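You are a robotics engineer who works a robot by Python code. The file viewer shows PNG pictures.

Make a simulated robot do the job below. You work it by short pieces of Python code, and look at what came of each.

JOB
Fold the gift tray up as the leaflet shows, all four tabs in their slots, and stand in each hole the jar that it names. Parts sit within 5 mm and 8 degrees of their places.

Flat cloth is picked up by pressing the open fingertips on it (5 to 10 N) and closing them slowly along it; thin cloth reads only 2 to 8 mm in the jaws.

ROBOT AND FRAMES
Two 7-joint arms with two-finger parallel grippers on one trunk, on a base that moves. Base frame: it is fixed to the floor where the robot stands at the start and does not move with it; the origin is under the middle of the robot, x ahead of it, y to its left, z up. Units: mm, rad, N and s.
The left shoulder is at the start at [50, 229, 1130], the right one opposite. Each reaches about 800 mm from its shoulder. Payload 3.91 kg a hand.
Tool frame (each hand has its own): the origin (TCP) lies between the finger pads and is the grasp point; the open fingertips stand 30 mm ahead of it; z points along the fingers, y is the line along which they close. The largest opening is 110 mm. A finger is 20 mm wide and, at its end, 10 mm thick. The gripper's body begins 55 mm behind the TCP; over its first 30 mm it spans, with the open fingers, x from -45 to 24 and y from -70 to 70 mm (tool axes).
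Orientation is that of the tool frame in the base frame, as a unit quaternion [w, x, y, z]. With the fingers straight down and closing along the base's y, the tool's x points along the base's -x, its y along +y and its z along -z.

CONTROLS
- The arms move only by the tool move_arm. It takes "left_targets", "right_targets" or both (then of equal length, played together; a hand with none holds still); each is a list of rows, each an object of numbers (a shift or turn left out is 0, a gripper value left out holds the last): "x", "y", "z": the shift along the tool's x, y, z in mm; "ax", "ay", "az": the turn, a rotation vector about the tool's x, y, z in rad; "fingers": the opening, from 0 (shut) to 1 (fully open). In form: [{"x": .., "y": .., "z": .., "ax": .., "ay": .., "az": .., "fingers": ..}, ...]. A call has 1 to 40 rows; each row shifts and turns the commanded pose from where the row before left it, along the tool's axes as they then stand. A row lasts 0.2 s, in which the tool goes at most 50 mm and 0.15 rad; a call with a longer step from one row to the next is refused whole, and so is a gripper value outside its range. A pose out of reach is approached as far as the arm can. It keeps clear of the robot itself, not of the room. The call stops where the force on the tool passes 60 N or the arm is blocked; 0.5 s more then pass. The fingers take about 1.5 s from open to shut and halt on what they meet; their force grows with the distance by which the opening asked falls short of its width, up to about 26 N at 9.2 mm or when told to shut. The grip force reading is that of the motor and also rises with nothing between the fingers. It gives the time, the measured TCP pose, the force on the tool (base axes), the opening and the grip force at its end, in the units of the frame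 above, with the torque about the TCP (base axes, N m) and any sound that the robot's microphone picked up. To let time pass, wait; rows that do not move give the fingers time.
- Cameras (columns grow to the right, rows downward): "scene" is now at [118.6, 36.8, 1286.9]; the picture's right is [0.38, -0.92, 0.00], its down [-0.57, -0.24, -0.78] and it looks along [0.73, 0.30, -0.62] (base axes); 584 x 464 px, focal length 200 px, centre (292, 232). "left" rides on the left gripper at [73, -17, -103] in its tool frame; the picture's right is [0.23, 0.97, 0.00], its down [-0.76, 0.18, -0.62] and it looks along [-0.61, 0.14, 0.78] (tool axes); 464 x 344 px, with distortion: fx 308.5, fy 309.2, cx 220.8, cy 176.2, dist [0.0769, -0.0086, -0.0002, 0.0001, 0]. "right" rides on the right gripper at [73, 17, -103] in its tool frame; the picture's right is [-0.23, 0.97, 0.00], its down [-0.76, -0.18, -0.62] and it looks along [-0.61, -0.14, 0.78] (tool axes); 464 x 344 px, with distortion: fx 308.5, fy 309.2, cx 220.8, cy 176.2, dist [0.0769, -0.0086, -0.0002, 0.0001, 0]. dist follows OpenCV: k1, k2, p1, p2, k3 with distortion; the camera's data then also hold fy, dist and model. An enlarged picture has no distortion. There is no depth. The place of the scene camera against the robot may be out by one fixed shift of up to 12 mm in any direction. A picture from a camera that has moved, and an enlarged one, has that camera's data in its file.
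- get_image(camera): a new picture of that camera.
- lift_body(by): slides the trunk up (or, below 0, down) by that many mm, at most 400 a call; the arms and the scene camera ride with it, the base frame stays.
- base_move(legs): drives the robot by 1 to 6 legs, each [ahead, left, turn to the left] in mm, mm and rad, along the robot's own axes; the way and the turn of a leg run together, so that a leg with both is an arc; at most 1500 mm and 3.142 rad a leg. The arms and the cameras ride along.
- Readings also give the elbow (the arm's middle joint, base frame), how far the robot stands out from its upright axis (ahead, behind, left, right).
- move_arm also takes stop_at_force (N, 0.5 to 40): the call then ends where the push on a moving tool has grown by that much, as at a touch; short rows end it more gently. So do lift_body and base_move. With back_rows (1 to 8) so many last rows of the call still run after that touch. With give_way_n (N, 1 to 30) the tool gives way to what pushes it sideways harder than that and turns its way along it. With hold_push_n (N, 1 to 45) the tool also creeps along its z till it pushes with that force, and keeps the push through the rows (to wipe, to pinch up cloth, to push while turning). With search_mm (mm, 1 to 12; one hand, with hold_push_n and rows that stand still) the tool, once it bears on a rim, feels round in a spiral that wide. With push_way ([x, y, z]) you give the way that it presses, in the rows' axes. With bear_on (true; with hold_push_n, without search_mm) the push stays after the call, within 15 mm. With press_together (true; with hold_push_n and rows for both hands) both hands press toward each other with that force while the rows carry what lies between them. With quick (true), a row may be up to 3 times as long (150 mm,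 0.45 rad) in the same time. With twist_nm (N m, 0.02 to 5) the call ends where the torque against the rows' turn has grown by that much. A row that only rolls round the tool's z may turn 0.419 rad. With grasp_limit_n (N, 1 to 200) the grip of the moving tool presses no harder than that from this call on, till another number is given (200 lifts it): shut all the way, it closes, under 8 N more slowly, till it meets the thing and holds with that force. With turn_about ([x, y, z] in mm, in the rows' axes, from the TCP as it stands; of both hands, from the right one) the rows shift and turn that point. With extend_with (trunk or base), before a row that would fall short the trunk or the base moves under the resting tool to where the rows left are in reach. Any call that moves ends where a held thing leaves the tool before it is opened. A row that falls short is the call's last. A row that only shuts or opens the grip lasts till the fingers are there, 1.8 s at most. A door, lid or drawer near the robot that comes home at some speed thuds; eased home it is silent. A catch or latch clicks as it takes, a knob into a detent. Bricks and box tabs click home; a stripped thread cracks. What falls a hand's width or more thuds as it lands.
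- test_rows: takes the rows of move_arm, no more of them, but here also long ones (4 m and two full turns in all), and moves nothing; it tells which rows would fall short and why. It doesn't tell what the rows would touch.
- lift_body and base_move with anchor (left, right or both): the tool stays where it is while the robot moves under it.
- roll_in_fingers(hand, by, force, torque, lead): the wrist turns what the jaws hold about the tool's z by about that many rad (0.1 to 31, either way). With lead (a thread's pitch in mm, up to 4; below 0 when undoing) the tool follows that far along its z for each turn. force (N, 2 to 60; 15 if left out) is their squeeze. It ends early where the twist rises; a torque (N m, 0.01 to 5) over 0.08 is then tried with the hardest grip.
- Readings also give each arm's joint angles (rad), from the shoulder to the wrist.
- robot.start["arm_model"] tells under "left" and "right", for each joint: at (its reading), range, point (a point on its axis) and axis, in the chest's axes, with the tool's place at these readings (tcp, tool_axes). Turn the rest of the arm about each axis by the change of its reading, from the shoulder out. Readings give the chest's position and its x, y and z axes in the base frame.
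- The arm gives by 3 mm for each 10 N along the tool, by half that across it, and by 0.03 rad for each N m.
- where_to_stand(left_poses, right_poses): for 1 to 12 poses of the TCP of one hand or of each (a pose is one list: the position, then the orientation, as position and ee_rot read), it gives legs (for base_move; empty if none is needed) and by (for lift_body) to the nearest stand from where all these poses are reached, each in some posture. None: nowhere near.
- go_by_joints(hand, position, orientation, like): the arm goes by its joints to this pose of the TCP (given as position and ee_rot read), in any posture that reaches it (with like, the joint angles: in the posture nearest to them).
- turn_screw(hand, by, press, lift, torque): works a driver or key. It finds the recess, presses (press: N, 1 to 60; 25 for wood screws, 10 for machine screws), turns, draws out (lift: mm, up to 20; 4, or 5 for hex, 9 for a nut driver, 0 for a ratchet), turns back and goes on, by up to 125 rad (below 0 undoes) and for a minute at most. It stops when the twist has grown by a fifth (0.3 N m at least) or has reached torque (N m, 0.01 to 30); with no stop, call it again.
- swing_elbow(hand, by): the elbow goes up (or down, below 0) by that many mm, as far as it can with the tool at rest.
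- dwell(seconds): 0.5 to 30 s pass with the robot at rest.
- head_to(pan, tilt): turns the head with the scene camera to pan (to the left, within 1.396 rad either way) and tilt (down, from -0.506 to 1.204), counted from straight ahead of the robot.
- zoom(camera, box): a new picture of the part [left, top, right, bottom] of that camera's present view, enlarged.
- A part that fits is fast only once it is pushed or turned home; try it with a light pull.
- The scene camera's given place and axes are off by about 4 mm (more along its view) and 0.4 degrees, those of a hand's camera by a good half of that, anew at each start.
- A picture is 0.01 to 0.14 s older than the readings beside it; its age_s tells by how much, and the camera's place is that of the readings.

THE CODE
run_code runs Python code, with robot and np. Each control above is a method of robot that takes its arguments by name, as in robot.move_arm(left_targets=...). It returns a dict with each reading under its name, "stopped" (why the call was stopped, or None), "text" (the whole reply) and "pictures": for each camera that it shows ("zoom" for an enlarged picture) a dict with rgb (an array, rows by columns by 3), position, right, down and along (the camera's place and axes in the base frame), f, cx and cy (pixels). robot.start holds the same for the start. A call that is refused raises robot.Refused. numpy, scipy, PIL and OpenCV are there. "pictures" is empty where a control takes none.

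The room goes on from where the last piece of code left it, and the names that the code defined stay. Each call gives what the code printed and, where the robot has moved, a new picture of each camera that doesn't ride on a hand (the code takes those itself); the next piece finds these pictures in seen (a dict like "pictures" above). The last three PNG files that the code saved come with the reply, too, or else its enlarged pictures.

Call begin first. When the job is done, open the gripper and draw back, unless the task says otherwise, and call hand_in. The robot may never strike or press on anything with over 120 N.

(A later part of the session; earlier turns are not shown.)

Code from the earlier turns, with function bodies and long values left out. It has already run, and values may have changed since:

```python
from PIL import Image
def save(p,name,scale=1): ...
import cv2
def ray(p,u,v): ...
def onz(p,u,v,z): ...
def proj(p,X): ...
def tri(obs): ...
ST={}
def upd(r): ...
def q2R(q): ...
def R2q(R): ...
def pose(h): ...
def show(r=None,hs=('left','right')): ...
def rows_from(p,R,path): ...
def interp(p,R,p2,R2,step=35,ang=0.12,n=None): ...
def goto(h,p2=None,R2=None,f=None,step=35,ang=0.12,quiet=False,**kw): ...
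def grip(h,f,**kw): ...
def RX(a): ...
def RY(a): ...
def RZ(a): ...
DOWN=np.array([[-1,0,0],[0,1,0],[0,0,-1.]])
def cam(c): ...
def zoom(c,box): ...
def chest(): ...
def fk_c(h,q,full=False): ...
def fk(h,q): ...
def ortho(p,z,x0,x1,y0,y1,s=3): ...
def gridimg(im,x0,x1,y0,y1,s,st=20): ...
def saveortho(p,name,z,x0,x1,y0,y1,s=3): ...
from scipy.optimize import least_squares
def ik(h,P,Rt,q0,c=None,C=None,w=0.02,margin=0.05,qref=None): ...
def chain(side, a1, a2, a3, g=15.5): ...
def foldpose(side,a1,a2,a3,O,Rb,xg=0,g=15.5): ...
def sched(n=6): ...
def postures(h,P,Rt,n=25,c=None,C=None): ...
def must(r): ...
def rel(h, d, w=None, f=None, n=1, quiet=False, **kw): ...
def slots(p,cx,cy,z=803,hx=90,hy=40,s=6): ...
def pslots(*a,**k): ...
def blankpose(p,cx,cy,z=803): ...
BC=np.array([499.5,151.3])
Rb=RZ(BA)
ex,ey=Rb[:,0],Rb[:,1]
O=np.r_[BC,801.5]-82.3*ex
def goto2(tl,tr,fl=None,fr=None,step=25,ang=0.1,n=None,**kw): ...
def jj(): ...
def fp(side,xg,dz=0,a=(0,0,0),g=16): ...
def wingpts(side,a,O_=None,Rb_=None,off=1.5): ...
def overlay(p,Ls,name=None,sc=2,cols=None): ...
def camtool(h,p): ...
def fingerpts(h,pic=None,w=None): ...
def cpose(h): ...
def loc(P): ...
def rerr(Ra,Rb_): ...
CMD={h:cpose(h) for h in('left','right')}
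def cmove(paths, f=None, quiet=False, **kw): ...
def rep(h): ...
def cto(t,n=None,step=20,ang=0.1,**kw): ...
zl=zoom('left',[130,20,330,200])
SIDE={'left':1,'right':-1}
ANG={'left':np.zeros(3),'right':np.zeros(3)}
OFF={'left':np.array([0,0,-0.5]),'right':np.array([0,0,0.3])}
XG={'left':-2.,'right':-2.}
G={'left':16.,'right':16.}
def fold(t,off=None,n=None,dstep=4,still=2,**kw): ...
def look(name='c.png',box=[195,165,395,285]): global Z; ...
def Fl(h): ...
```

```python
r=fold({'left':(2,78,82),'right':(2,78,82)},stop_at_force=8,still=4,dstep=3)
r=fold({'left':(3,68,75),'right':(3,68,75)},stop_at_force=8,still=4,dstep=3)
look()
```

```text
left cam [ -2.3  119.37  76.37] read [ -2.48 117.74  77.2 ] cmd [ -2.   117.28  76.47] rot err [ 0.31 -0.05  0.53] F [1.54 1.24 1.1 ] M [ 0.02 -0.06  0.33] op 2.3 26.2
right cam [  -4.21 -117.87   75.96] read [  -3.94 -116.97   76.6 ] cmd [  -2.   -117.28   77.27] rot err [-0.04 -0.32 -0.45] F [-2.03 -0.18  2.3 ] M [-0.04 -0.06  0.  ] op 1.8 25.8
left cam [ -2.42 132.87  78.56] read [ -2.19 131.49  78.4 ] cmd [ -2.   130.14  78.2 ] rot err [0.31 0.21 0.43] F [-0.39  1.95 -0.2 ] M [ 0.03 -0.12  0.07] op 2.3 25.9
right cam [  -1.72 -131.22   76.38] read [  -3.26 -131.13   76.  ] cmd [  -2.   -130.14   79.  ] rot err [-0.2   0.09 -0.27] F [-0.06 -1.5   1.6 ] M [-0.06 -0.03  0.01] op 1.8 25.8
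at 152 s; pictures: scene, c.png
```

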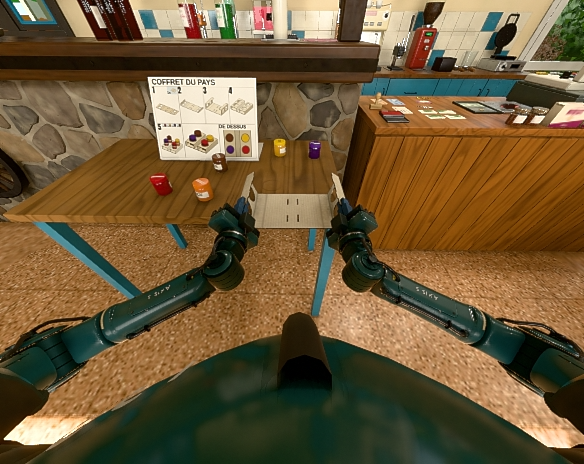

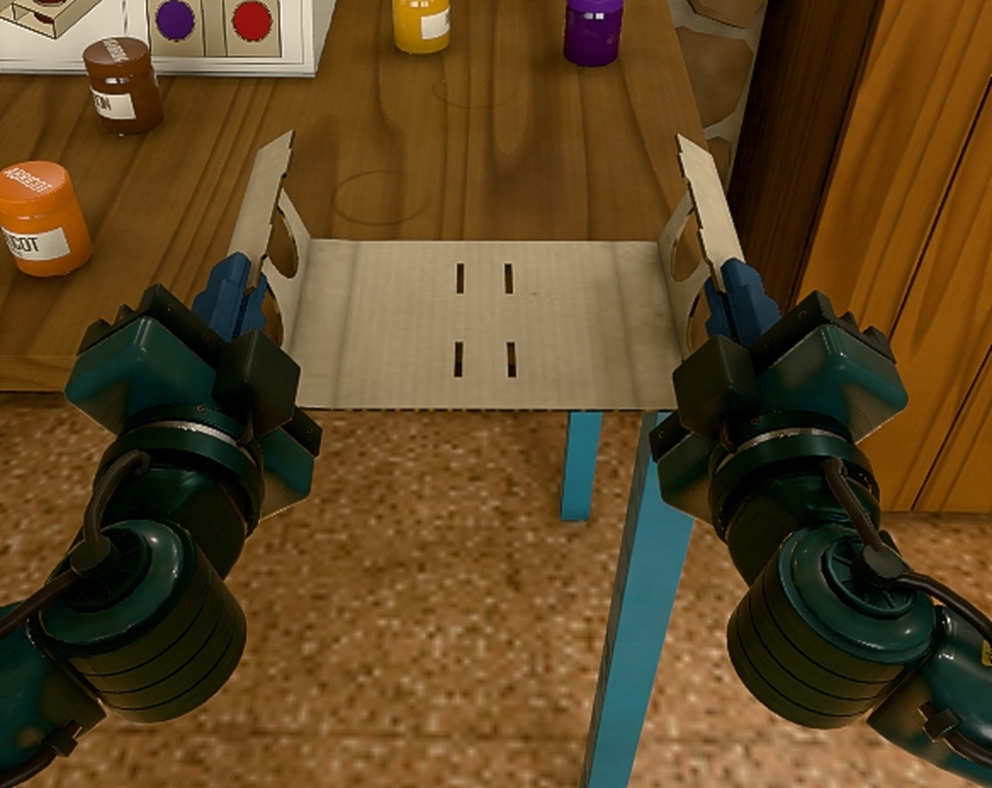

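```python
r=fold({'left':(4,58,68),'right':(4,60,68)},stop_at_force=8,still=4,dstep=3)
r=upd(robot.move_arm(left_targets=[{'fingers':0.07}]));rep('left');rep('right')
r=upd(robot.move_arm(left_targets=[{'fingers':0.16}]));rep('left');rep('right')
look()
p=cam('left');overlay(p,wingpts(1,ANG['left'])+fingerpts('left',p),'a.png');
```

```text
left cam [ -3.13 145.98  76.35] read [ -4.1  145.38  77.5 ] cmd [ -2.   143.45  77.56] rot err [-0.02  0.11  0.3 ] F [-0.02  0.71  0.4 ] M [ 0.05 -0.03  0.01] op 2.3 26.0
right cam [  -2.88 -142.74   75.66] read [  -3.67 -142.25   75.8 ] cmd [  -2.   -140.79   79.14] rot err [-0.3   0.09 -0.34] F [-0.43 -0.26 -0.1 ] M [-0.06  0.04  0.  ] op 1.8 25.5
left cam [ -3.16 145.85  76.47] read [ -4.12 145.28  77.6 ] cmd [ -2.   143.45  77.56] rot err [-0.    0.1   0.29] F [ 0.07 -0.31  0.1 ] M [-0.03 -0.01 -0.01] op 8.7 0.1
right cam [  -2.9  -142.71   75.49] read [  -3.65 -142.15   75.7 ] cmd [  -2.   -140.79   79.14] rot err [-0.3   0.08 -0.32] F [0.65 0.43 0.4 ] M [-0.03  0.06  0.  ] op 1.8 26.3
left cam [ -3.16 145.85  76.46] read [ -4.03 145.17  77.6 ] cmd [ -2.   143.45  77.56] rot err [-0.02  0.11  0.28] F [ 0.37 -0.34 -0.2 ] M [-0.02  0.01  0.01] op 17.3 0.0
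right cam [  -2.9  -142.73   75.59] read [  -3.65 -142.15   75.7 ] cmd [  -2.   -140.79   79.14] rot err [-0.29  0.08 -0.32] F [ 0.73 -0.68 -1.  ] M [-0.02  0.05 -0.01] op 1.8 26.5
at 156 s; pictures: scene, c.png, a.png
```

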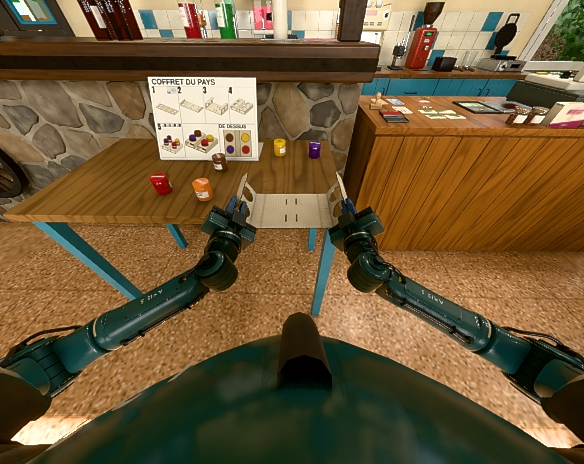

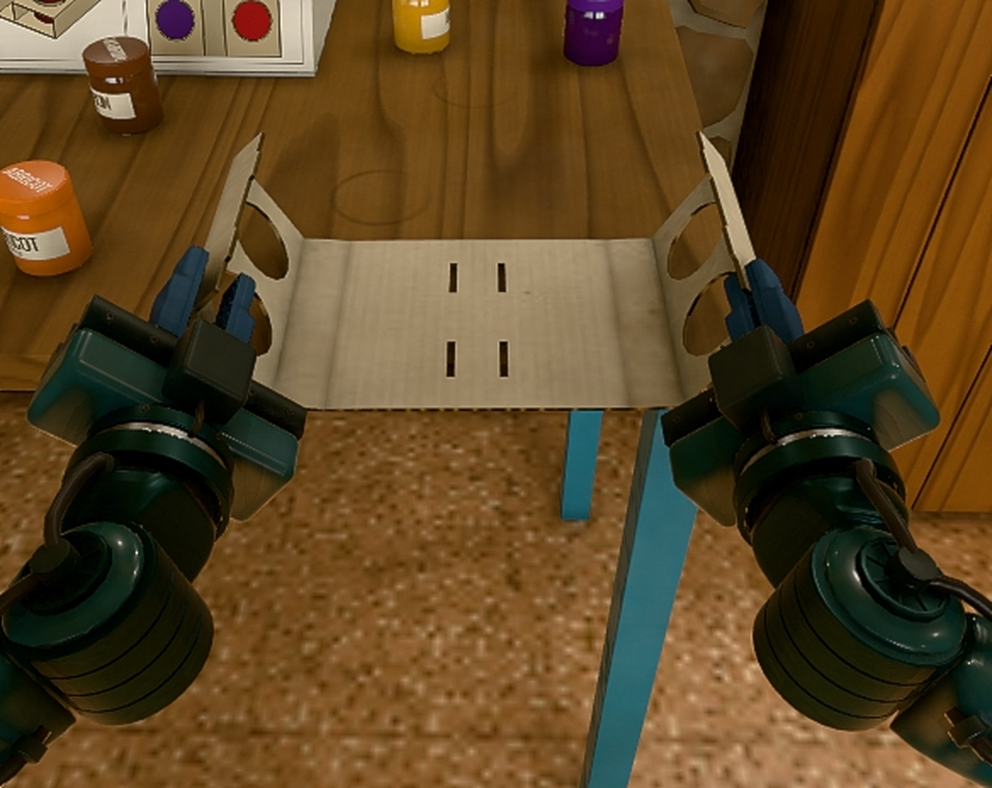

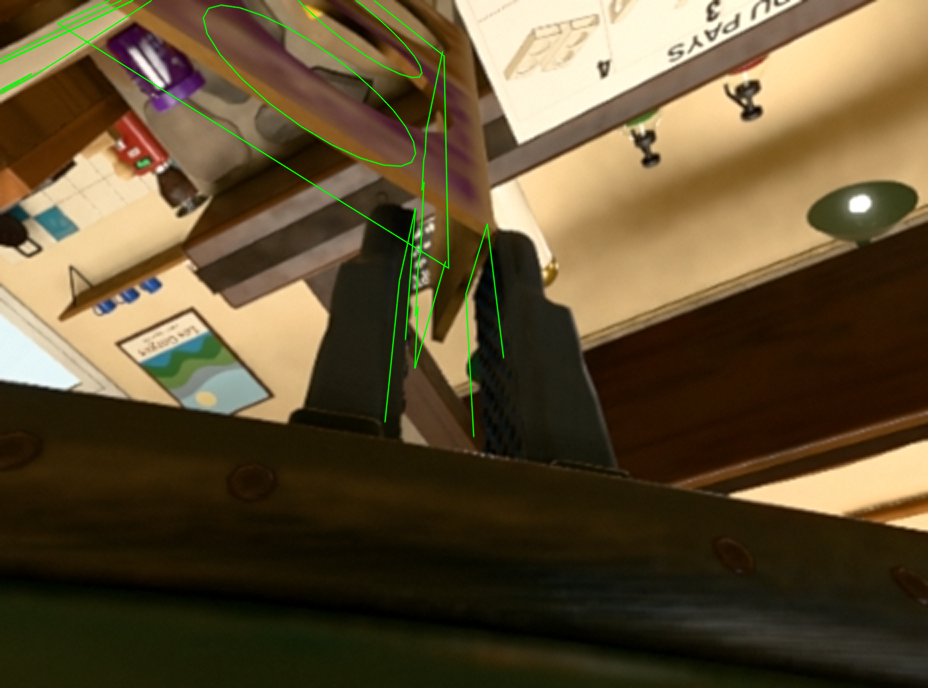

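```python
def W(x,y,z): return O+Rb@np.array([x,y,z],float)
P,R_=CMD['left']
cto({'left':(P-60*ex,R_)},step=10,stop_at_force=4)
cto({'left':(W(-70,280,220),R_)},step=25)
RH={'left':Rb@RZ(-np.pi/2)@DOWN,'right':Rb@RZ(np.pi/2)@DOWN}
for o in postures('left',W(80,45,31.5),RH['left'],16): print(round(o[0],2),o[1],loc(o[2]))
jj()
def jpath(h,q1):
    q0=np.array(ST[h+'_joint angles']);c,C=chest()
    for t in np.linspace(0,1,9):
        P,R_,pts,_=fk_c(h,q0+(q1-q0)*t,True);print('   ',loc(C@P+c),loc(C@pts[3]+c),Rb.T@C@R_[:,2])
```

```text
left cam [-63.59 144.87  77.14] read [-63.15 144.45  76.2 ] cmd [-62.   143.45  77.56] rot err [-0.01  0.06  0.23] F [0.45 0.45 0.1 ] M [-0.02  0.03 -0.03] op 17.3 0.0
STOPPED None ['left hand out of reach, approached as far as the arm can: row 6 (row 6: joint 4 at its end (1 is at the shoulder); short by 22.0 mm and 0.0 rad)']
left cam [-66.01 234.42 169.5 ] read [-66.76 233.46 167.6 ] cmd [-66.01 234.42 169.5 ] rot err [0. 0. 0.] F [ 0.48 -0.25 -0.8 ] M [ 0.02 -0.01 -0.02] op 17.3 0.0
0.45 [ 1.62  0.05 -1.85  0.78  1.8  -1.41 -0.86] [-157.95  223.63  264.82]
0.44 [ 1.63  0.04 -1.9   0.78  1.85 -1.39 -0.87] [-158.16  222.07  269.86]
0.24 [ 1.27 -0.02 -0.93  0.78  0.89 -1.77 -0.94] [-169.22  206.88  175.8 ]
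0.17 [ 1.19 -0.09 -0.67  0.78  0.6  -1.84 -1.03] [-176.9   187.44  157.37]
left [0.367, 1.061, -0.679, 2.51, -0.382, -1.161, 0.62] elbow [-391.79  492.48  110.4 ]
right [0.45, 0.618, -0.944, 2.094, -0.712, -1.098, 0.581] elbow [-344.16 -396.86   26.1 ]
at 160 s; pictures: scene
```

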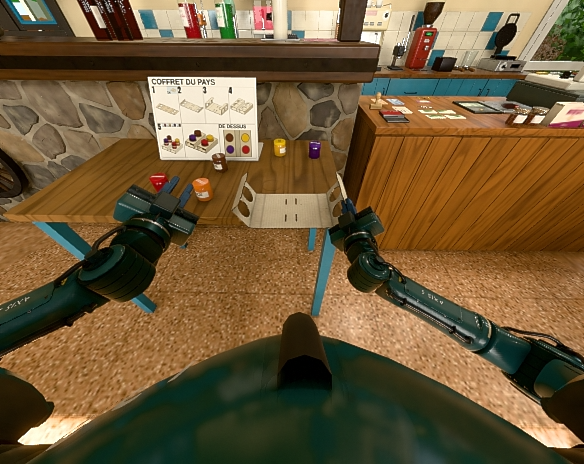

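```python
for seed in([1.62,0.3,-1.85,1.2,1.8,-1.41,-0.86],[1.62,0.3,-1.85,1.2,-1.34,1.41,2.28]):
    q1,e,ea=ik('left',W(0,220,220),RH['left'],np.array(seed));print(q1,e);jpath('left',q1)
```

```text
[ 2.    0.66 -1.75  1.4   1.89 -1.72 -0.84] 0.010366271619768077
    [-67.76 232.94 170.15] [-395.07  493.04  110.53] [ 1.  0. -0.]
    [-31.08 232.79 127.69] [-360.64  483.48  115.  ] [ 0.97  0.03 -0.24]
    [ -4.92 228.46  94.85] [-325.98  473.28  128.29] [ 0.89  0.05 -0.45]
    [ 11.6  223.46  74.93] [-293.38  462.51  150.53] [ 0.77  0.06 -0.64]
    [ 20.   220.32  70.38] [-265.13  451.26  181.21] [ 0.61  0.08 -0.79]
    [ 21.98 219.8   82.66] [-243.38  439.62  219.28] [ 0.44  0.09 -0.89]
    [ 18.95 220.86 112.2 ] [-229.94  427.66  263.15] [ 0.27  0.09 -0.96]
    [ 11.69 221.51 158.43] [-226.23  415.48  310.82] [ 0.12  0.07 -0.99]
    [  0.   219.99 220.  ] [-233.15  403.13  359.97] [-0.  0. -1.]
[ 2.    0.66 -1.75  1.4  -1.25  1.72  2.3 ] 0.01036814492781711
    [-67.76 232.94 170.15] [-395.07  493.04  110.53] [ 1.  0. -0.]
    [-37.35 171.39 208.08] [-360.64  483.48  115.  ] [ 0.94 -0.29  0.19]
    [-28.21 108.98 232.34] [-325.96  473.28  128.31] [ 0.77 -0.58  0.27]
    [-32.31  55.99 235.06] [-293.36  462.51  150.55] [ 0.54 -0.82  0.2 ]
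    [-38.46  24.6  216.57] [-265.12  451.26  181.25] [ 0.3  -0.95 -0.02]
    [-36.66  25.38 187.3 ] [-243.37  439.61  219.34] [ 0.13 -0.93 -0.34]
    [-23.54  63.   165.86] [-229.94  427.66  263.22] [ 0.05 -0.74 -0.68]
    [ -5.99 132.81 172.5 ] [-226.25  415.48  310.91] [ 0.03 -0.4  -0.92]
    [  0.   219.99 220.  ] [-233.19  403.13  360.07] [-0.  0. -1.]
at 160 s; pictures: none, as the robot has not moved
```

```python
def tst(h,targets):
    p,R_=CMD[h];print(robot.test_rows(**{h+'_targets':rows_from(p,R_,targets)})['text'])
tst('left',[(W(0,240,200),CMD['left'][1]),(W(0,240,200),RH['left']),(W(80,45,180),RH['left']),(W(80,45,31),RH['left'])])
```

```text
every row is in reach
at 160 s; pictures: scene
```

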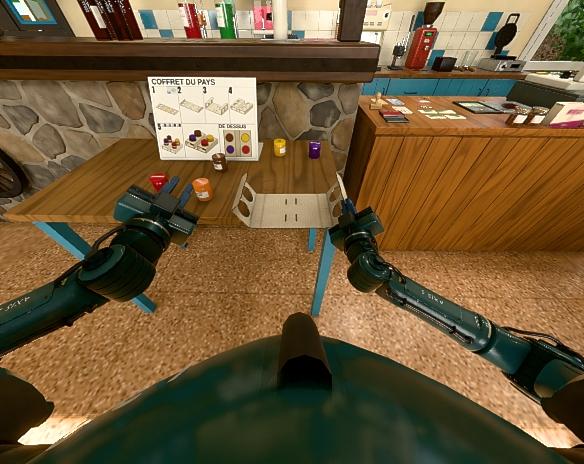

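```python
cto({'left':(W(0,240,210),CMD['left'][1])},step=25,f={'left':0.27})
cto({'left':(W(0,240,210),RH['left'])},ang=0.08);jj()
cto({'left':(W(80,50,170),RH['left'])},step=20);jj();rep('right')
p=cam('left');Lq=p;overlay(p,wingpts(1,ANG['left'])+wingpts(-1,ANG['right']),'a.png');look()
```

```text
left cam [ -3.08 239.34 208.98] read [ -1.63 238.56 209.3 ] cmd [ -0. 240. 210.] rot err [0.07 0.1  0.03] F [-0.02 -0.2   0.3 ] M [-0.03 -0.01  0.03] op 29.5 0.1
left cam [ -1.65 238.88 208.88] read [ -2.18 238.12 208.3 ] cmd [ -0. 240. 210.] rot err [ 0.05 -0.14  0.1 ] F [ 0.34  0.37 -0.2 ] M [-0.01 -0.01  0.  ] op 29.5 0.0
left [1.696, 0.7, -1.295, 1.424, 1.616, -1.936, -0.82] elbow [-222.75  412.36  288.9 ]
right [0.454, 0.62, -0.948, 2.096, -0.709, -1.103, 0.581] elbow [-344.35 -399.56   26.1 ]
left cam [ 78.03  49.85 169.44] read [ 78.39  48.3  169.  ] cmd [ 80.  50. 170.] rot err [-0.05  0.06  0.07] F [ 0.46 -0.35  0.3 ] M [ 0.02 -0.02 -0.01] op 29.5 0.0
left [1.737, 0.044, -1.504, 0.723, 1.628, -1.744, -0.88] elbow [-162.69  223.57  308.  ]
right [0.456, 0.62, -0.948, 2.096, -0.709, -1.103, 0.581] elbow [-344.35 -399.56   26.1 ]
right cam [  -2.9  -142.54   75.72] read [  -3.63 -141.95   75.9 ] cmd [  -2.   -140.79   79.14] rot err [-0.29  0.06 -0.33] F [-0.08  0.21 -1.6 ] M [-0.03 -0.02 -0.01] op 1.8 26.0
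at 169 s; pictures: scene, a.png, c.png
```

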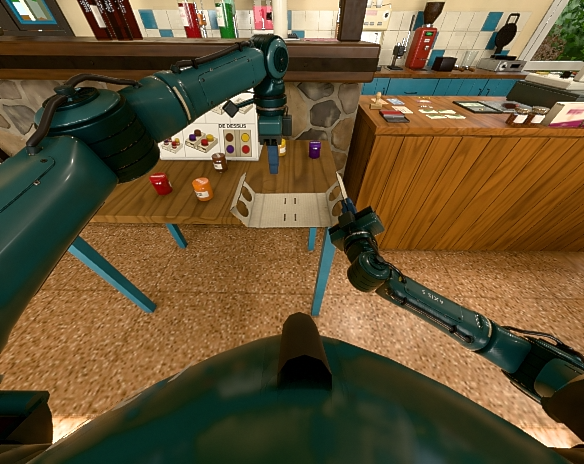

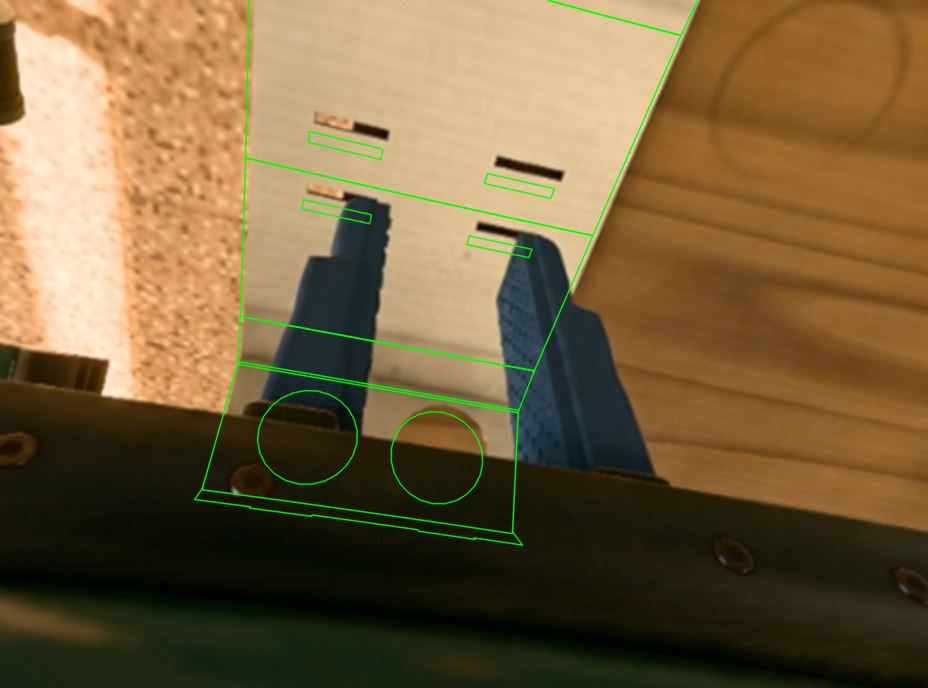

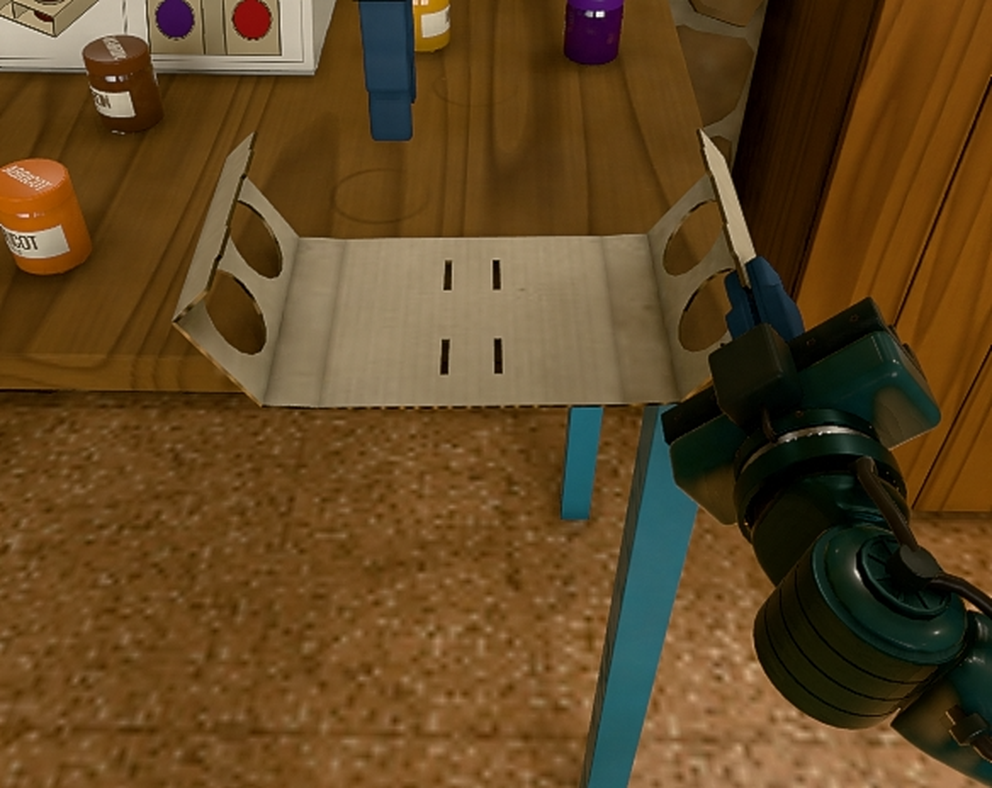

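```python
r=cto({'left':(W(80,53,60),RH['left'])},step=15,stop_at_force=5)
look('b.png',[195,130,395,270])
if not r['stopped']:
    r=cto({'left':(W(80,53,24),RH['left'])},step=2,stop_at_force=3)
    r=upd(robot.move_arm(left_targets=[{}]*4,hold_push_n=12,bear_on=True));print(r['stopped']);rep('left');rep('right')
    p=cam('left');Lq=p;overlay(p,wingpts(1,ANG['left'])+wingpts(-1,ANG['right']),'a.png');look()
```

```text
left cam [80.69 49.63 58.39] read [79.63 49.48 59.5 ] cmd [80. 53. 60.] rot err [ 0.01  0.02 -0.01] F [-0.65 -0.43 -0.5 ] M [-0.03 -0.03  0.04] op 29.5 0.0
STOPPED stopped in row 16 (left hand): the force on the tool changed by as much as was asked; the commanded pose now lies on the row's line, as far along as the tool got []
left cam [78.69 51.6  31.56] read [78.43 48.6  30.8 ] cmd [78.69 51.6  31.56] rot err [0. 0. 0.] F [ 0.08 -0.21  0.6 ] M [0.   0.01 0.  ] op 29.4 0.1
None
left cam [79.76 50.53 31.24] read [78.42 49.51 31.3 ] cmd [78.69 51.6  31.56] rot err [-0.02 -0.17 -0.1 ] F [-1.44 -0.25 12.3 ] M [-0.03  0.1  -0.04] op 29.5 0.4
right cam [  -4.21 -141.46   75.52] read [  -5.26 -141.17   75.5 ] cmd [  -2.   -140.79   79.14] rot err [-0.31  0.4  -0.46] F [ 1.92  1.   -1.  ] M [0.04 0.08 0.  ] op 1.8 26.3
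at 178 s; pictures: scene, b.png, a.png, c.png
```

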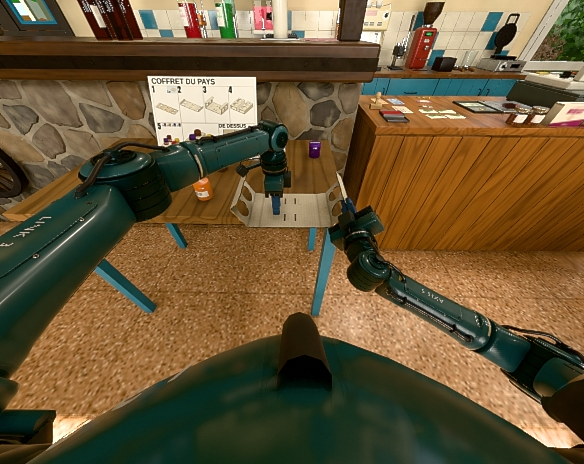

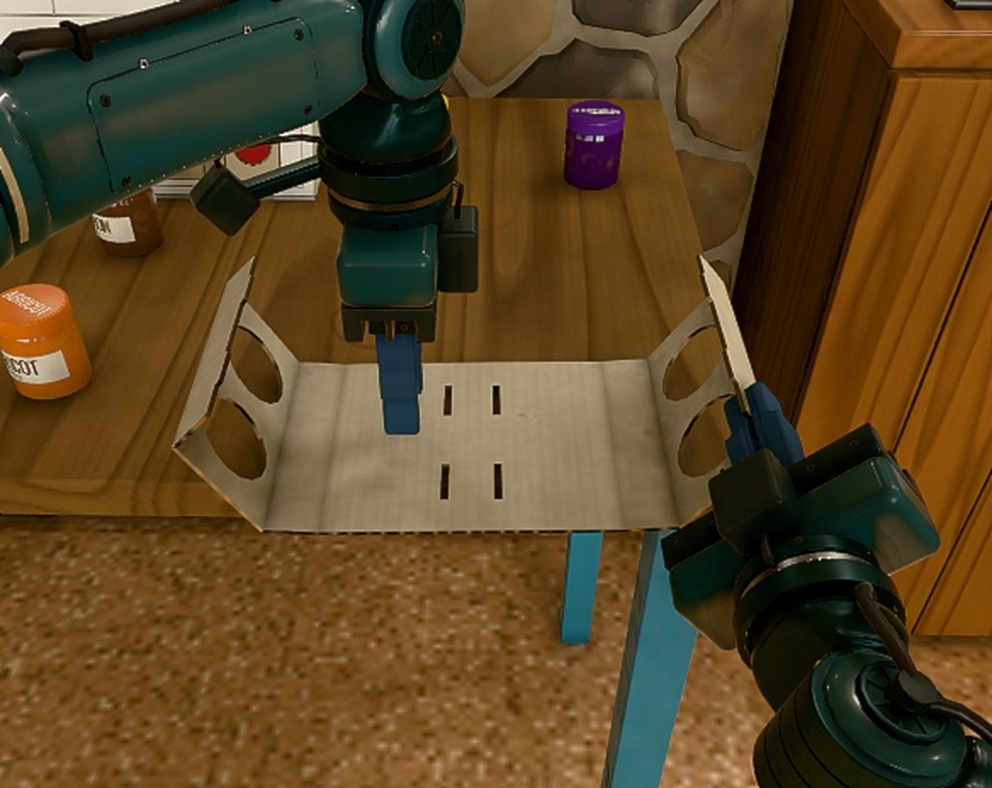

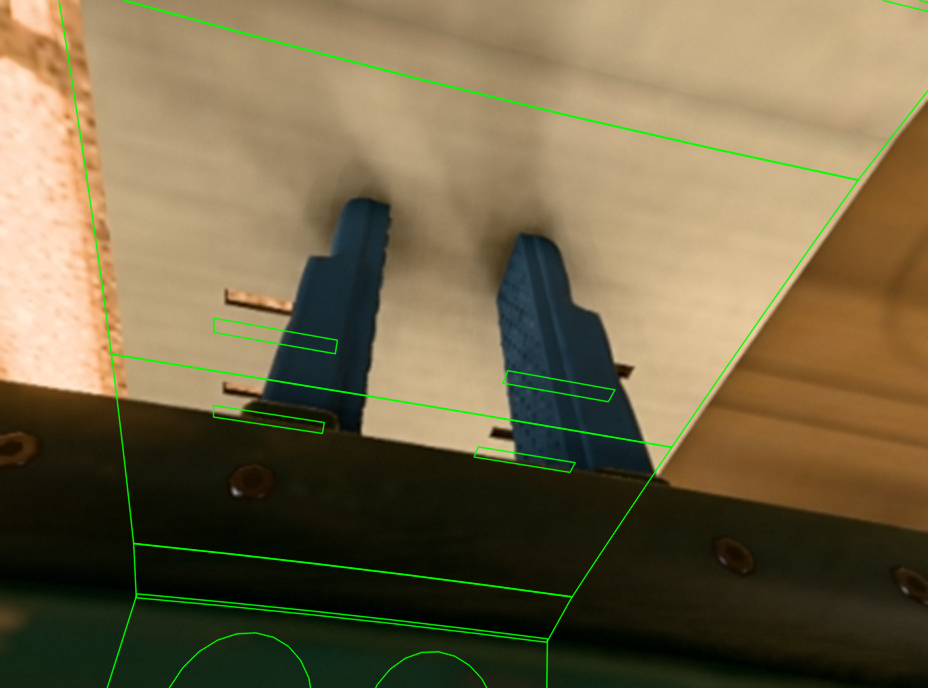

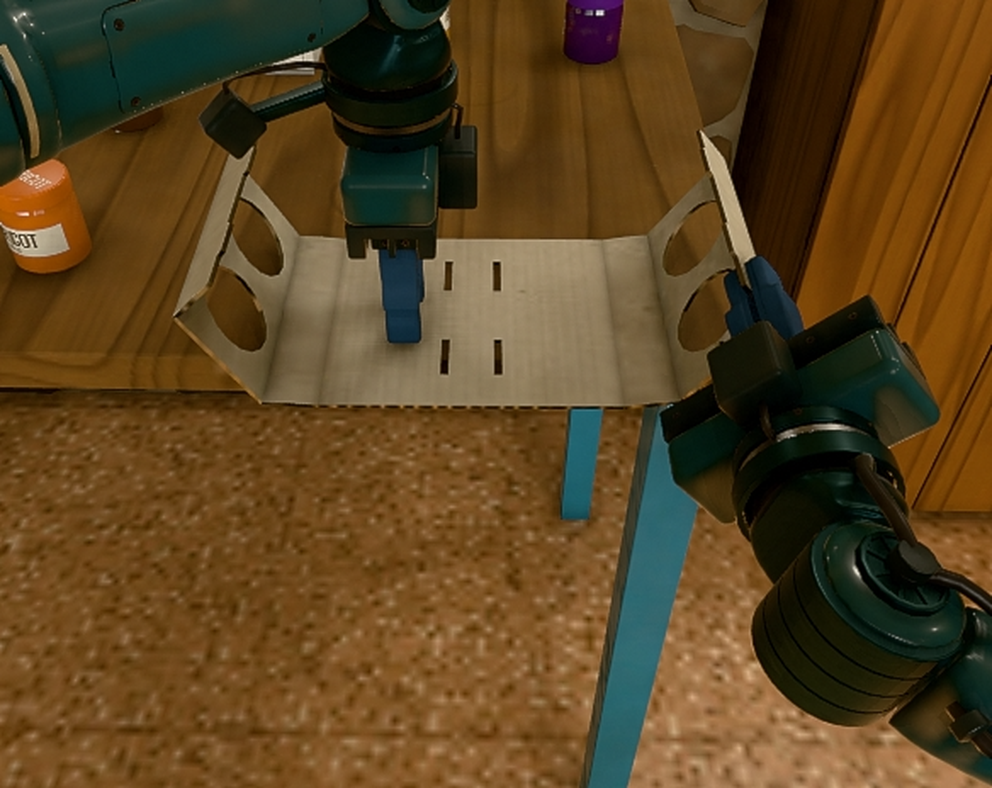

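```python
for u,v in[(225.5,296),(223.5,388),(490.5,432),(632,372)]: print(loc(onz(Lq,u/2-.25,v/2-.25,803)))
def lortho(p,z,x0,x1,y0,y1,s=4,O_=None,Rb_=None):
    O_=O if O_ is None else O_;Rb_=Rb if Rb_ is None else Rb_
    xs=np.arange(x1,x0,-1/s);ys=np.arange(y1,y0,-1/s);X,Y=np.meshgrid(xs,ys,indexing='ij')
    uv=proj(p,O_+np.stack([X.ravel(),Y.ravel(),np.full(X.size,z)],1)@Rb_.T).reshape(X.shape+(2,)).astype(np.float32)
    return gridimg(cv2.remap(p['rgb'].astype(np.uint8),uv[...,0],uv[...,1],cv2.INTER_CUBIC),x0,x1,y0,y1,s,10 if s>=4 else 20)
zs=zoom('scene',[265,188,320,232])
for s_ in slots(zs,BC[0],BC[1]+8,803): print(loc(np.r_[s_['c'],803]),s_['ang'],s_['len'],s_['wid'])
Image.fromarray(np.hstack([lortho(Lq,1.5,-10,175,-40,80),lortho(zs,1.5,-10,175,-40,80)])).save('a.png')
```

```text
[29.23 26.    1.5 ]
[29.11 -6.14  1.5 ]
[108.45  -6.51   1.5 ]
[140.45  25.63   1.5 ]
[123.93 -13.2    1.5 ] 5.844553171578995 31.58584099038204 4.9598786058233975
[124.29  18.65   1.5 ] 5.7144880830497415 31.65190783128027 4.955954810254843
[ 44.45 -12.61   1.5 ] 5.934193541529589 31.83588079039076 4.957735248347357
[44.86 19.25  1.5 ] 5.8504712123321925 31.55757427518077 4.957543373199374
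at 178 s; pictures: a.png
```

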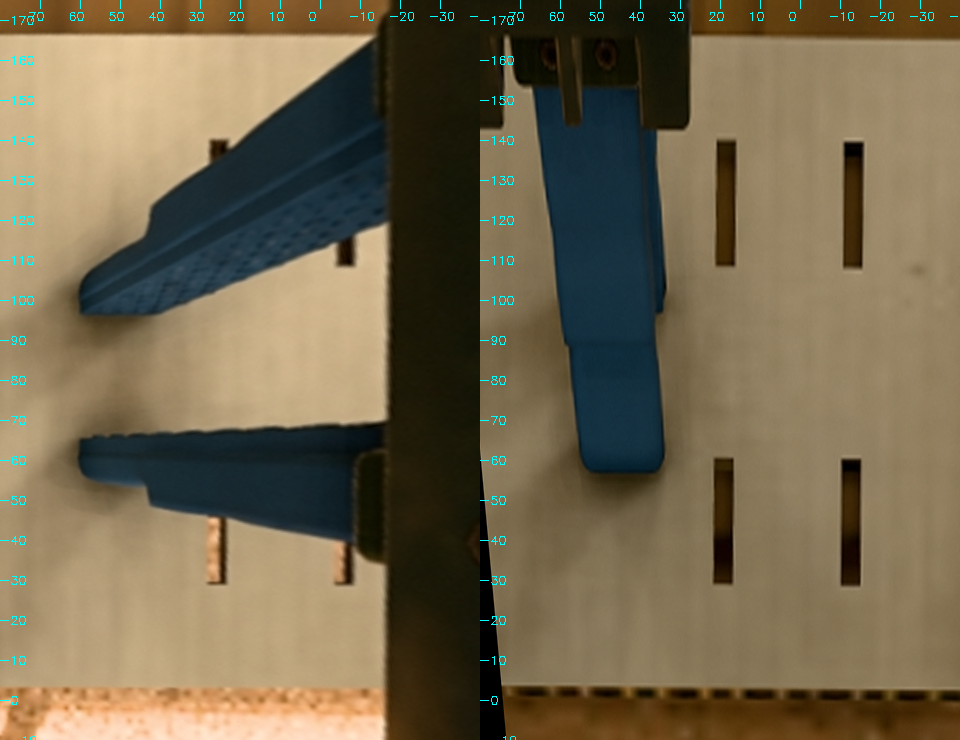

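```python
O0,Rb0=O.copy(),Rb.copy()
O=O+8.7*ey+1.5*ex
def solve_ang(h,P,R_,a0):
    s=SIDE[h];fd=-(Rb.T@R_[:,0]);tot=np.arctan2(fd[2],s*fd[1])%(2*np.pi);l=loc(P)
    f=lambda a: chain(s,a[0],a[1],tot-a[0]-a[1],G[h])[0]-l[1:]
    a=least_squares(f,a0[:2]).x;return np.array([a[0],a[1],tot-a.sum()])
P,R_=CMD['right'];ANG['right']=solve_ang('right',P-Rb@OFF['right'],R_,ANG['right']);XG['right']=float(loc(P)[0]);print(np.degrees(ANG['right']),XG)
for a in[(18,65,78),(22,80,86),(35,88,90),(50,90,90)]:
    r=fold({'right':a},stop_at_force=9,still=3,dstep=4);print('    left F',Fl('left'))
    if r['stopped']:break
look();jj()
p=cam('right');overlay(p,wingpts(-1,ANG['right'])+fingerpts('right',p),'a.png');
```

```text
[14.25 40.87 76.88] {'left': -2.0, 'right': -3.4999999999999902}
right cam [  -5.8  -114.38   81.89] read [  -5.36 -114.81   83.5 ] cmd [  -3.5  -112.09   86.86] rot err [-0.28  0.19 -0.52] F [-0.85 -1.32  1.  ] M [-0.06  0.08 -0.2 ] op 1.8 26.3
    left F [-0.36 -0.56 11.8 ]
right cam [ -4.02 -87.02  77.49] read [ -5.47 -88.95  76.8 ] cmd [ -3.5  -86.87  80.49] rot err [-0.23 -0.06 -0.48] F [-0.63 -0.23  1.9 ] M [-0.01 -0.06  0.  ] op 1.8 25.7
    left F [-0.58 -0.74 11.7 ]
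right cam [ -4.4  -62.89  66.5 ] read [ -5.89 -63.16  67.1 ] cmd [ -3.5  -61.59  70.32] rot err [-0.31 -0.1  -0.5 ] F [-2.11  0.03  1.3 ] M [-0.01 -0.29 -0.2 ] op 1.8 25.8
    left F [ 0.11 -1.72 10.9 ]
right cam [ -3.85 -43.26  54.37] read [ -5.65 -44.27  55.3 ] cmd [ -3.5  -43.14  58.84] rot err [-0.08 -0.3  -0.59] F [-1.27 -0.57  1.5 ] M [ 0.03 -0.21  0.  ] op 1.8 25.9
    left F [ 0.94 -0.61 11.5 ]
left [1.52, 0.084, -1.588, 0.806, 1.552, -1.517, -0.843] elbow [-159.79  228.47  237.4 ]
right [0.855, 0.387, -1.471, 1.876, -0.684, -1.454, -0.894] elbow [-243.94 -337.75   58.9 ]
at 188 s; pictures: scene, c.png, a.png
```

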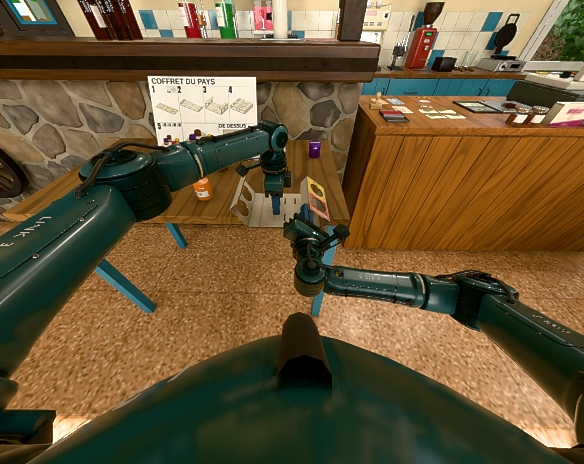

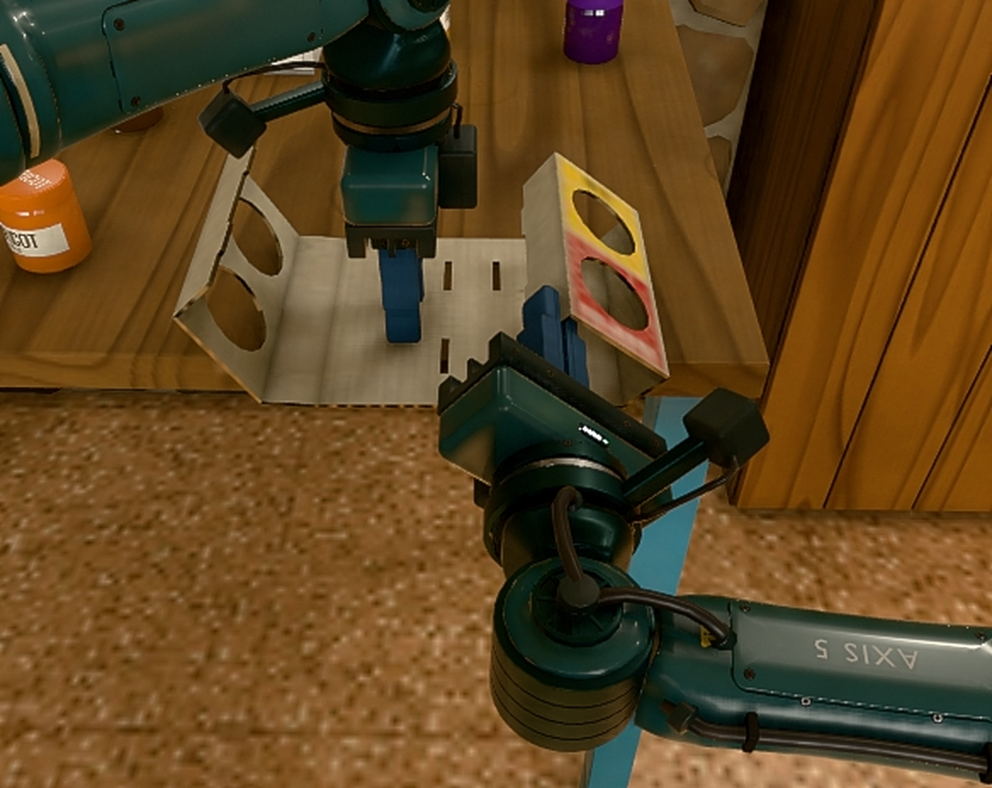

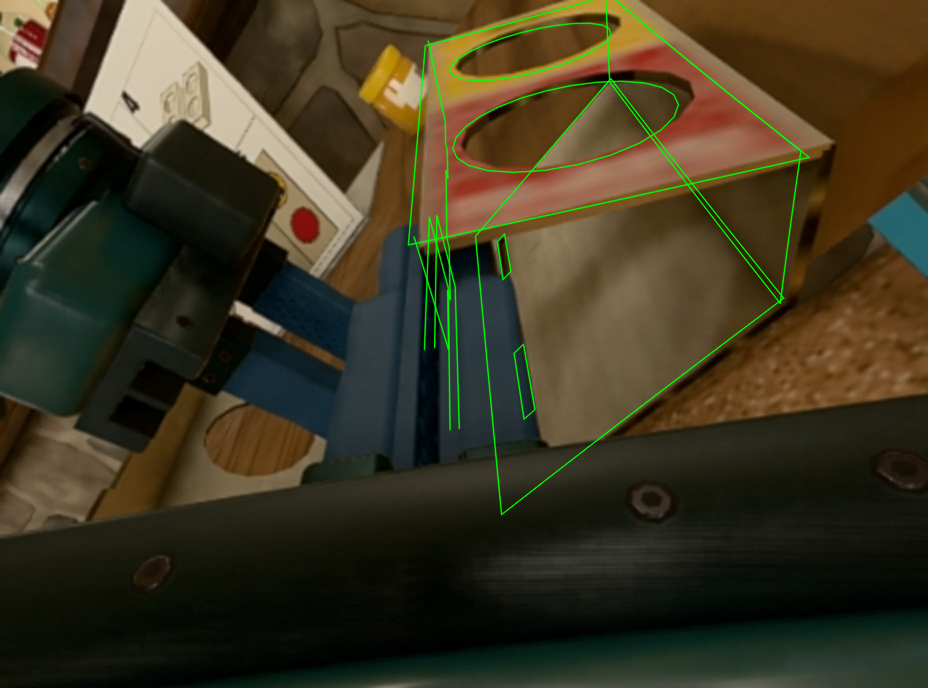

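```python
def act(h):
    return loc((cpose(h)[0]+pose(h)[0])/2)
def ideal(h):
    return loc(foldpose(SIDE[h],*ANG[h],O,Rb,xg=XG[h],g=G[h])[0])
for a in[(65,90,90),(78,90,90)]:
    r=fold({'right':a},off={'right':[0,0.3,4]},stop_at_force=6,still=3,dstep=3);print('    left F',Fl('left'),'act-ideal',act('right')-ideal('right'))
    if r['stopped']:break
look(box=[255,180,345,240]);jj()
p=cam('right');save(p,'a.png',2)
p=cam('left');save(p,'b.png',2)
```

```text
right cam [ -4.54 -31.14  44.43] read [ -4.66 -31.5   45.2 ] cmd [ -3.5  -29.21  48.93] rot err [-0.09 -0.32 -0.46] F [-1.92 -1.    0.3 ] M [ 0.01 -0.27  0.  ] op 1.8 26.0
    left F [ 0.88 -1.2  11.3 ] act-ideal [-1.1  -1.81 -0.12]
right cam [ -4.33 -21.4   29.85] read [ -5.77 -22.23  32.  ] cmd [ -3.5  -20.6   34.62] rot err [-0.23 -0.52 -0.32] F [-0.97 -0.6   0.2 ] M [ 0.02 -0.23  0.02] op 1.8 25.1
    left F [ 0.19 -0.12 10.9 ] act-ideal [-1.55 -0.91  0.3 ]
left [1.518, 0.084, -1.59, 0.806, 1.55, -1.515, -0.845] elbow [-159.79  228.47  237.4 ]
right [0.932, 0.316, -1.62, 1.772, -0.661, -1.511, -1.257] elbow [-230.36 -316.5    71.2 ]
at 191 s; pictures: scene, c.png, a.png, b.png
```

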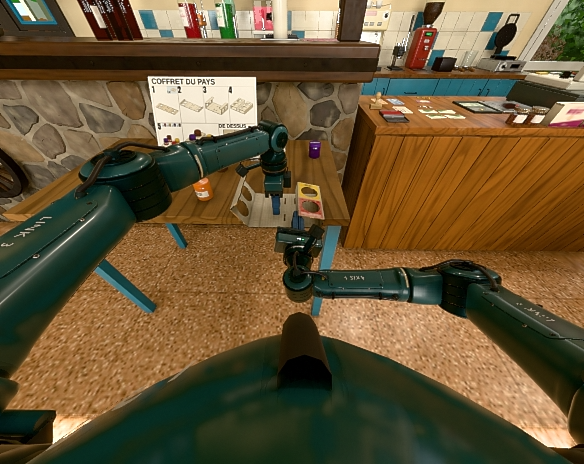

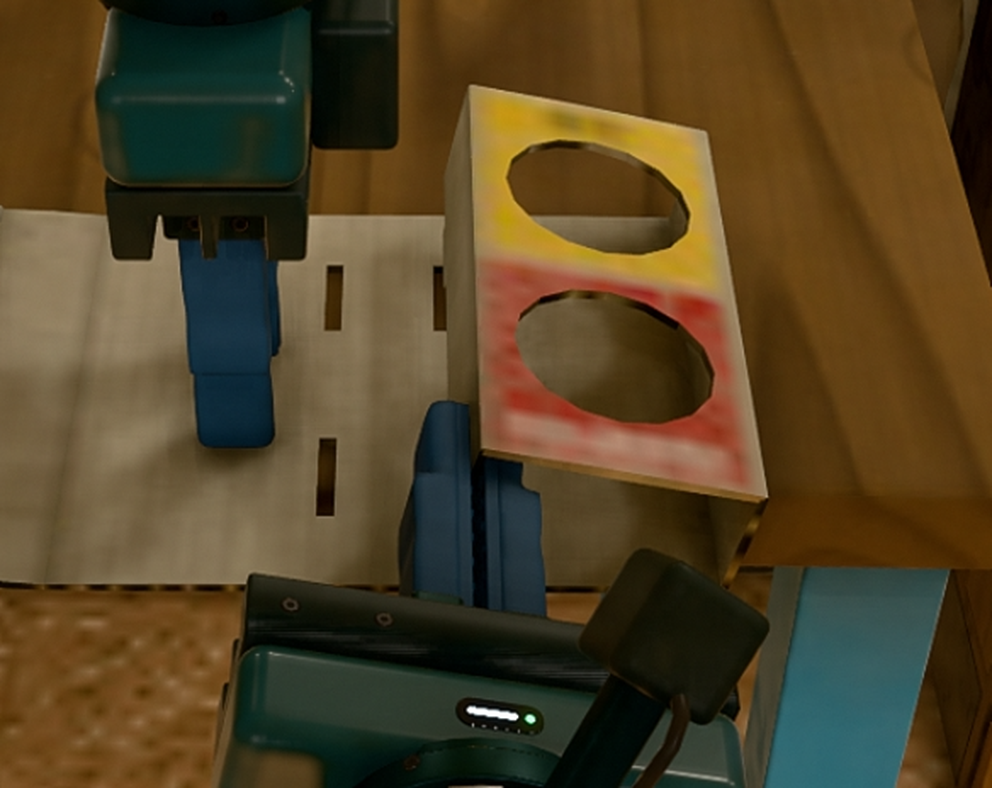

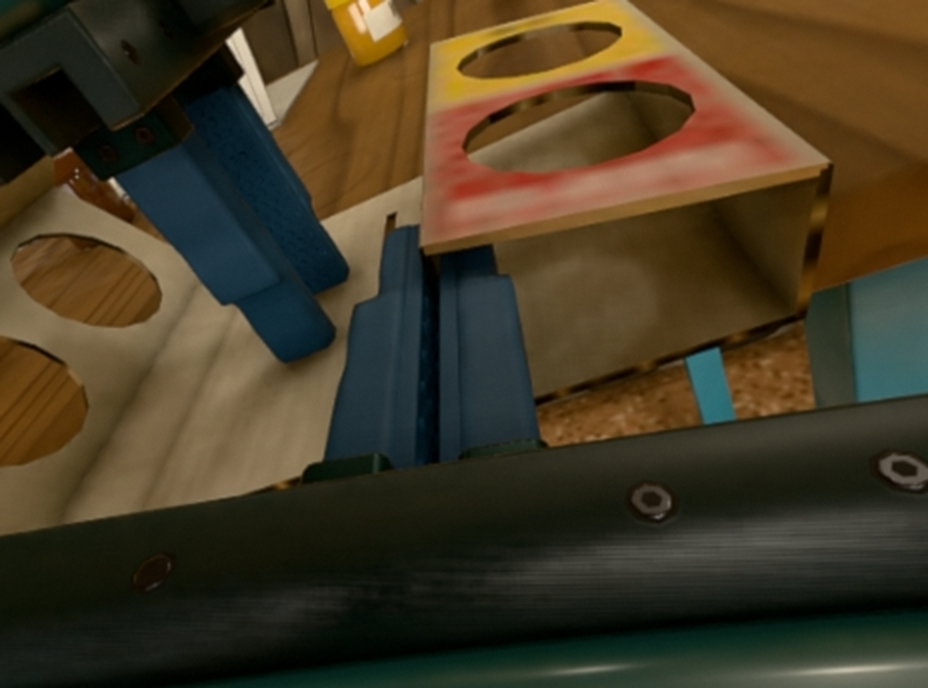

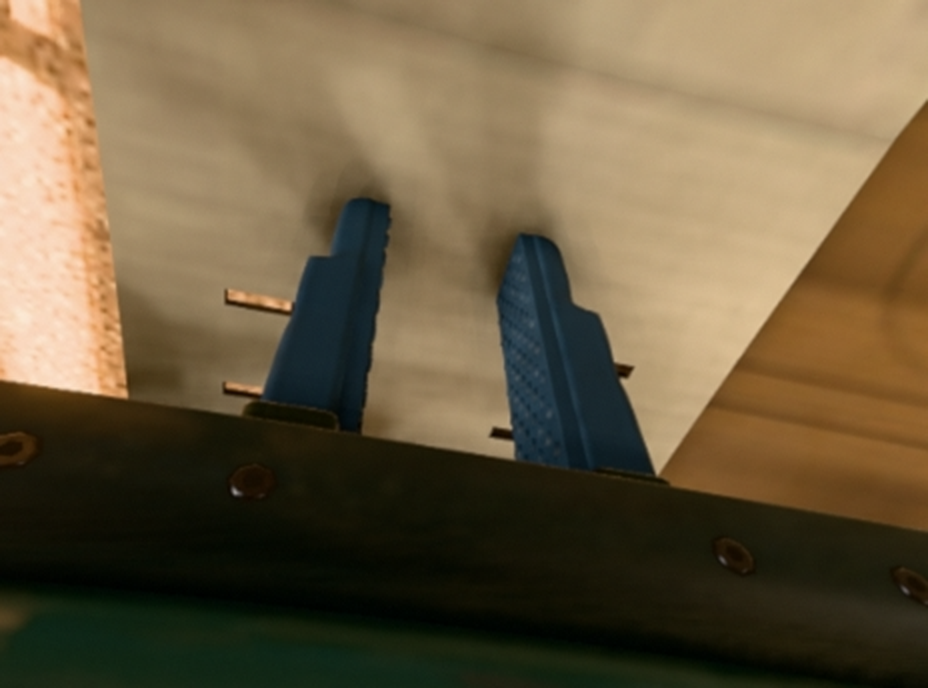

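```python
r=fold({'right':(86,90,90)},off={'right':[0,1.0,4]},stop_at_force=3,still=3,dstep=2);print('    left F',Fl('left'),'act-ideal',act('right')-ideal('right'))
def lookins(bl=[95,175,295,250],bs=[275,190,315,226],h='left'):
    global zs,zl
    zs=zoom('scene',bs);save(zs,'a.png',1.7)
    zl=zoom(h,bl);save(zl,'b.png',2.2)
lookins()
```

```text
right cam [ -4.02 -16.59  19.31] read [ -6.34 -16.43  21.5 ] cmd [ -3.5  -16.29  24.98] rot err [-0.03 -0.37 -0.09] F [-1.13  0.73  0.4 ] M [ 0.02 -0.2   0.04] op 1.8 25.7
    left F [ 0.2  -0.02 11.3 ] act-ideal [-1.68  0.78 -0.58]
at 193 s; pictures: scene, a.png, b.png
```

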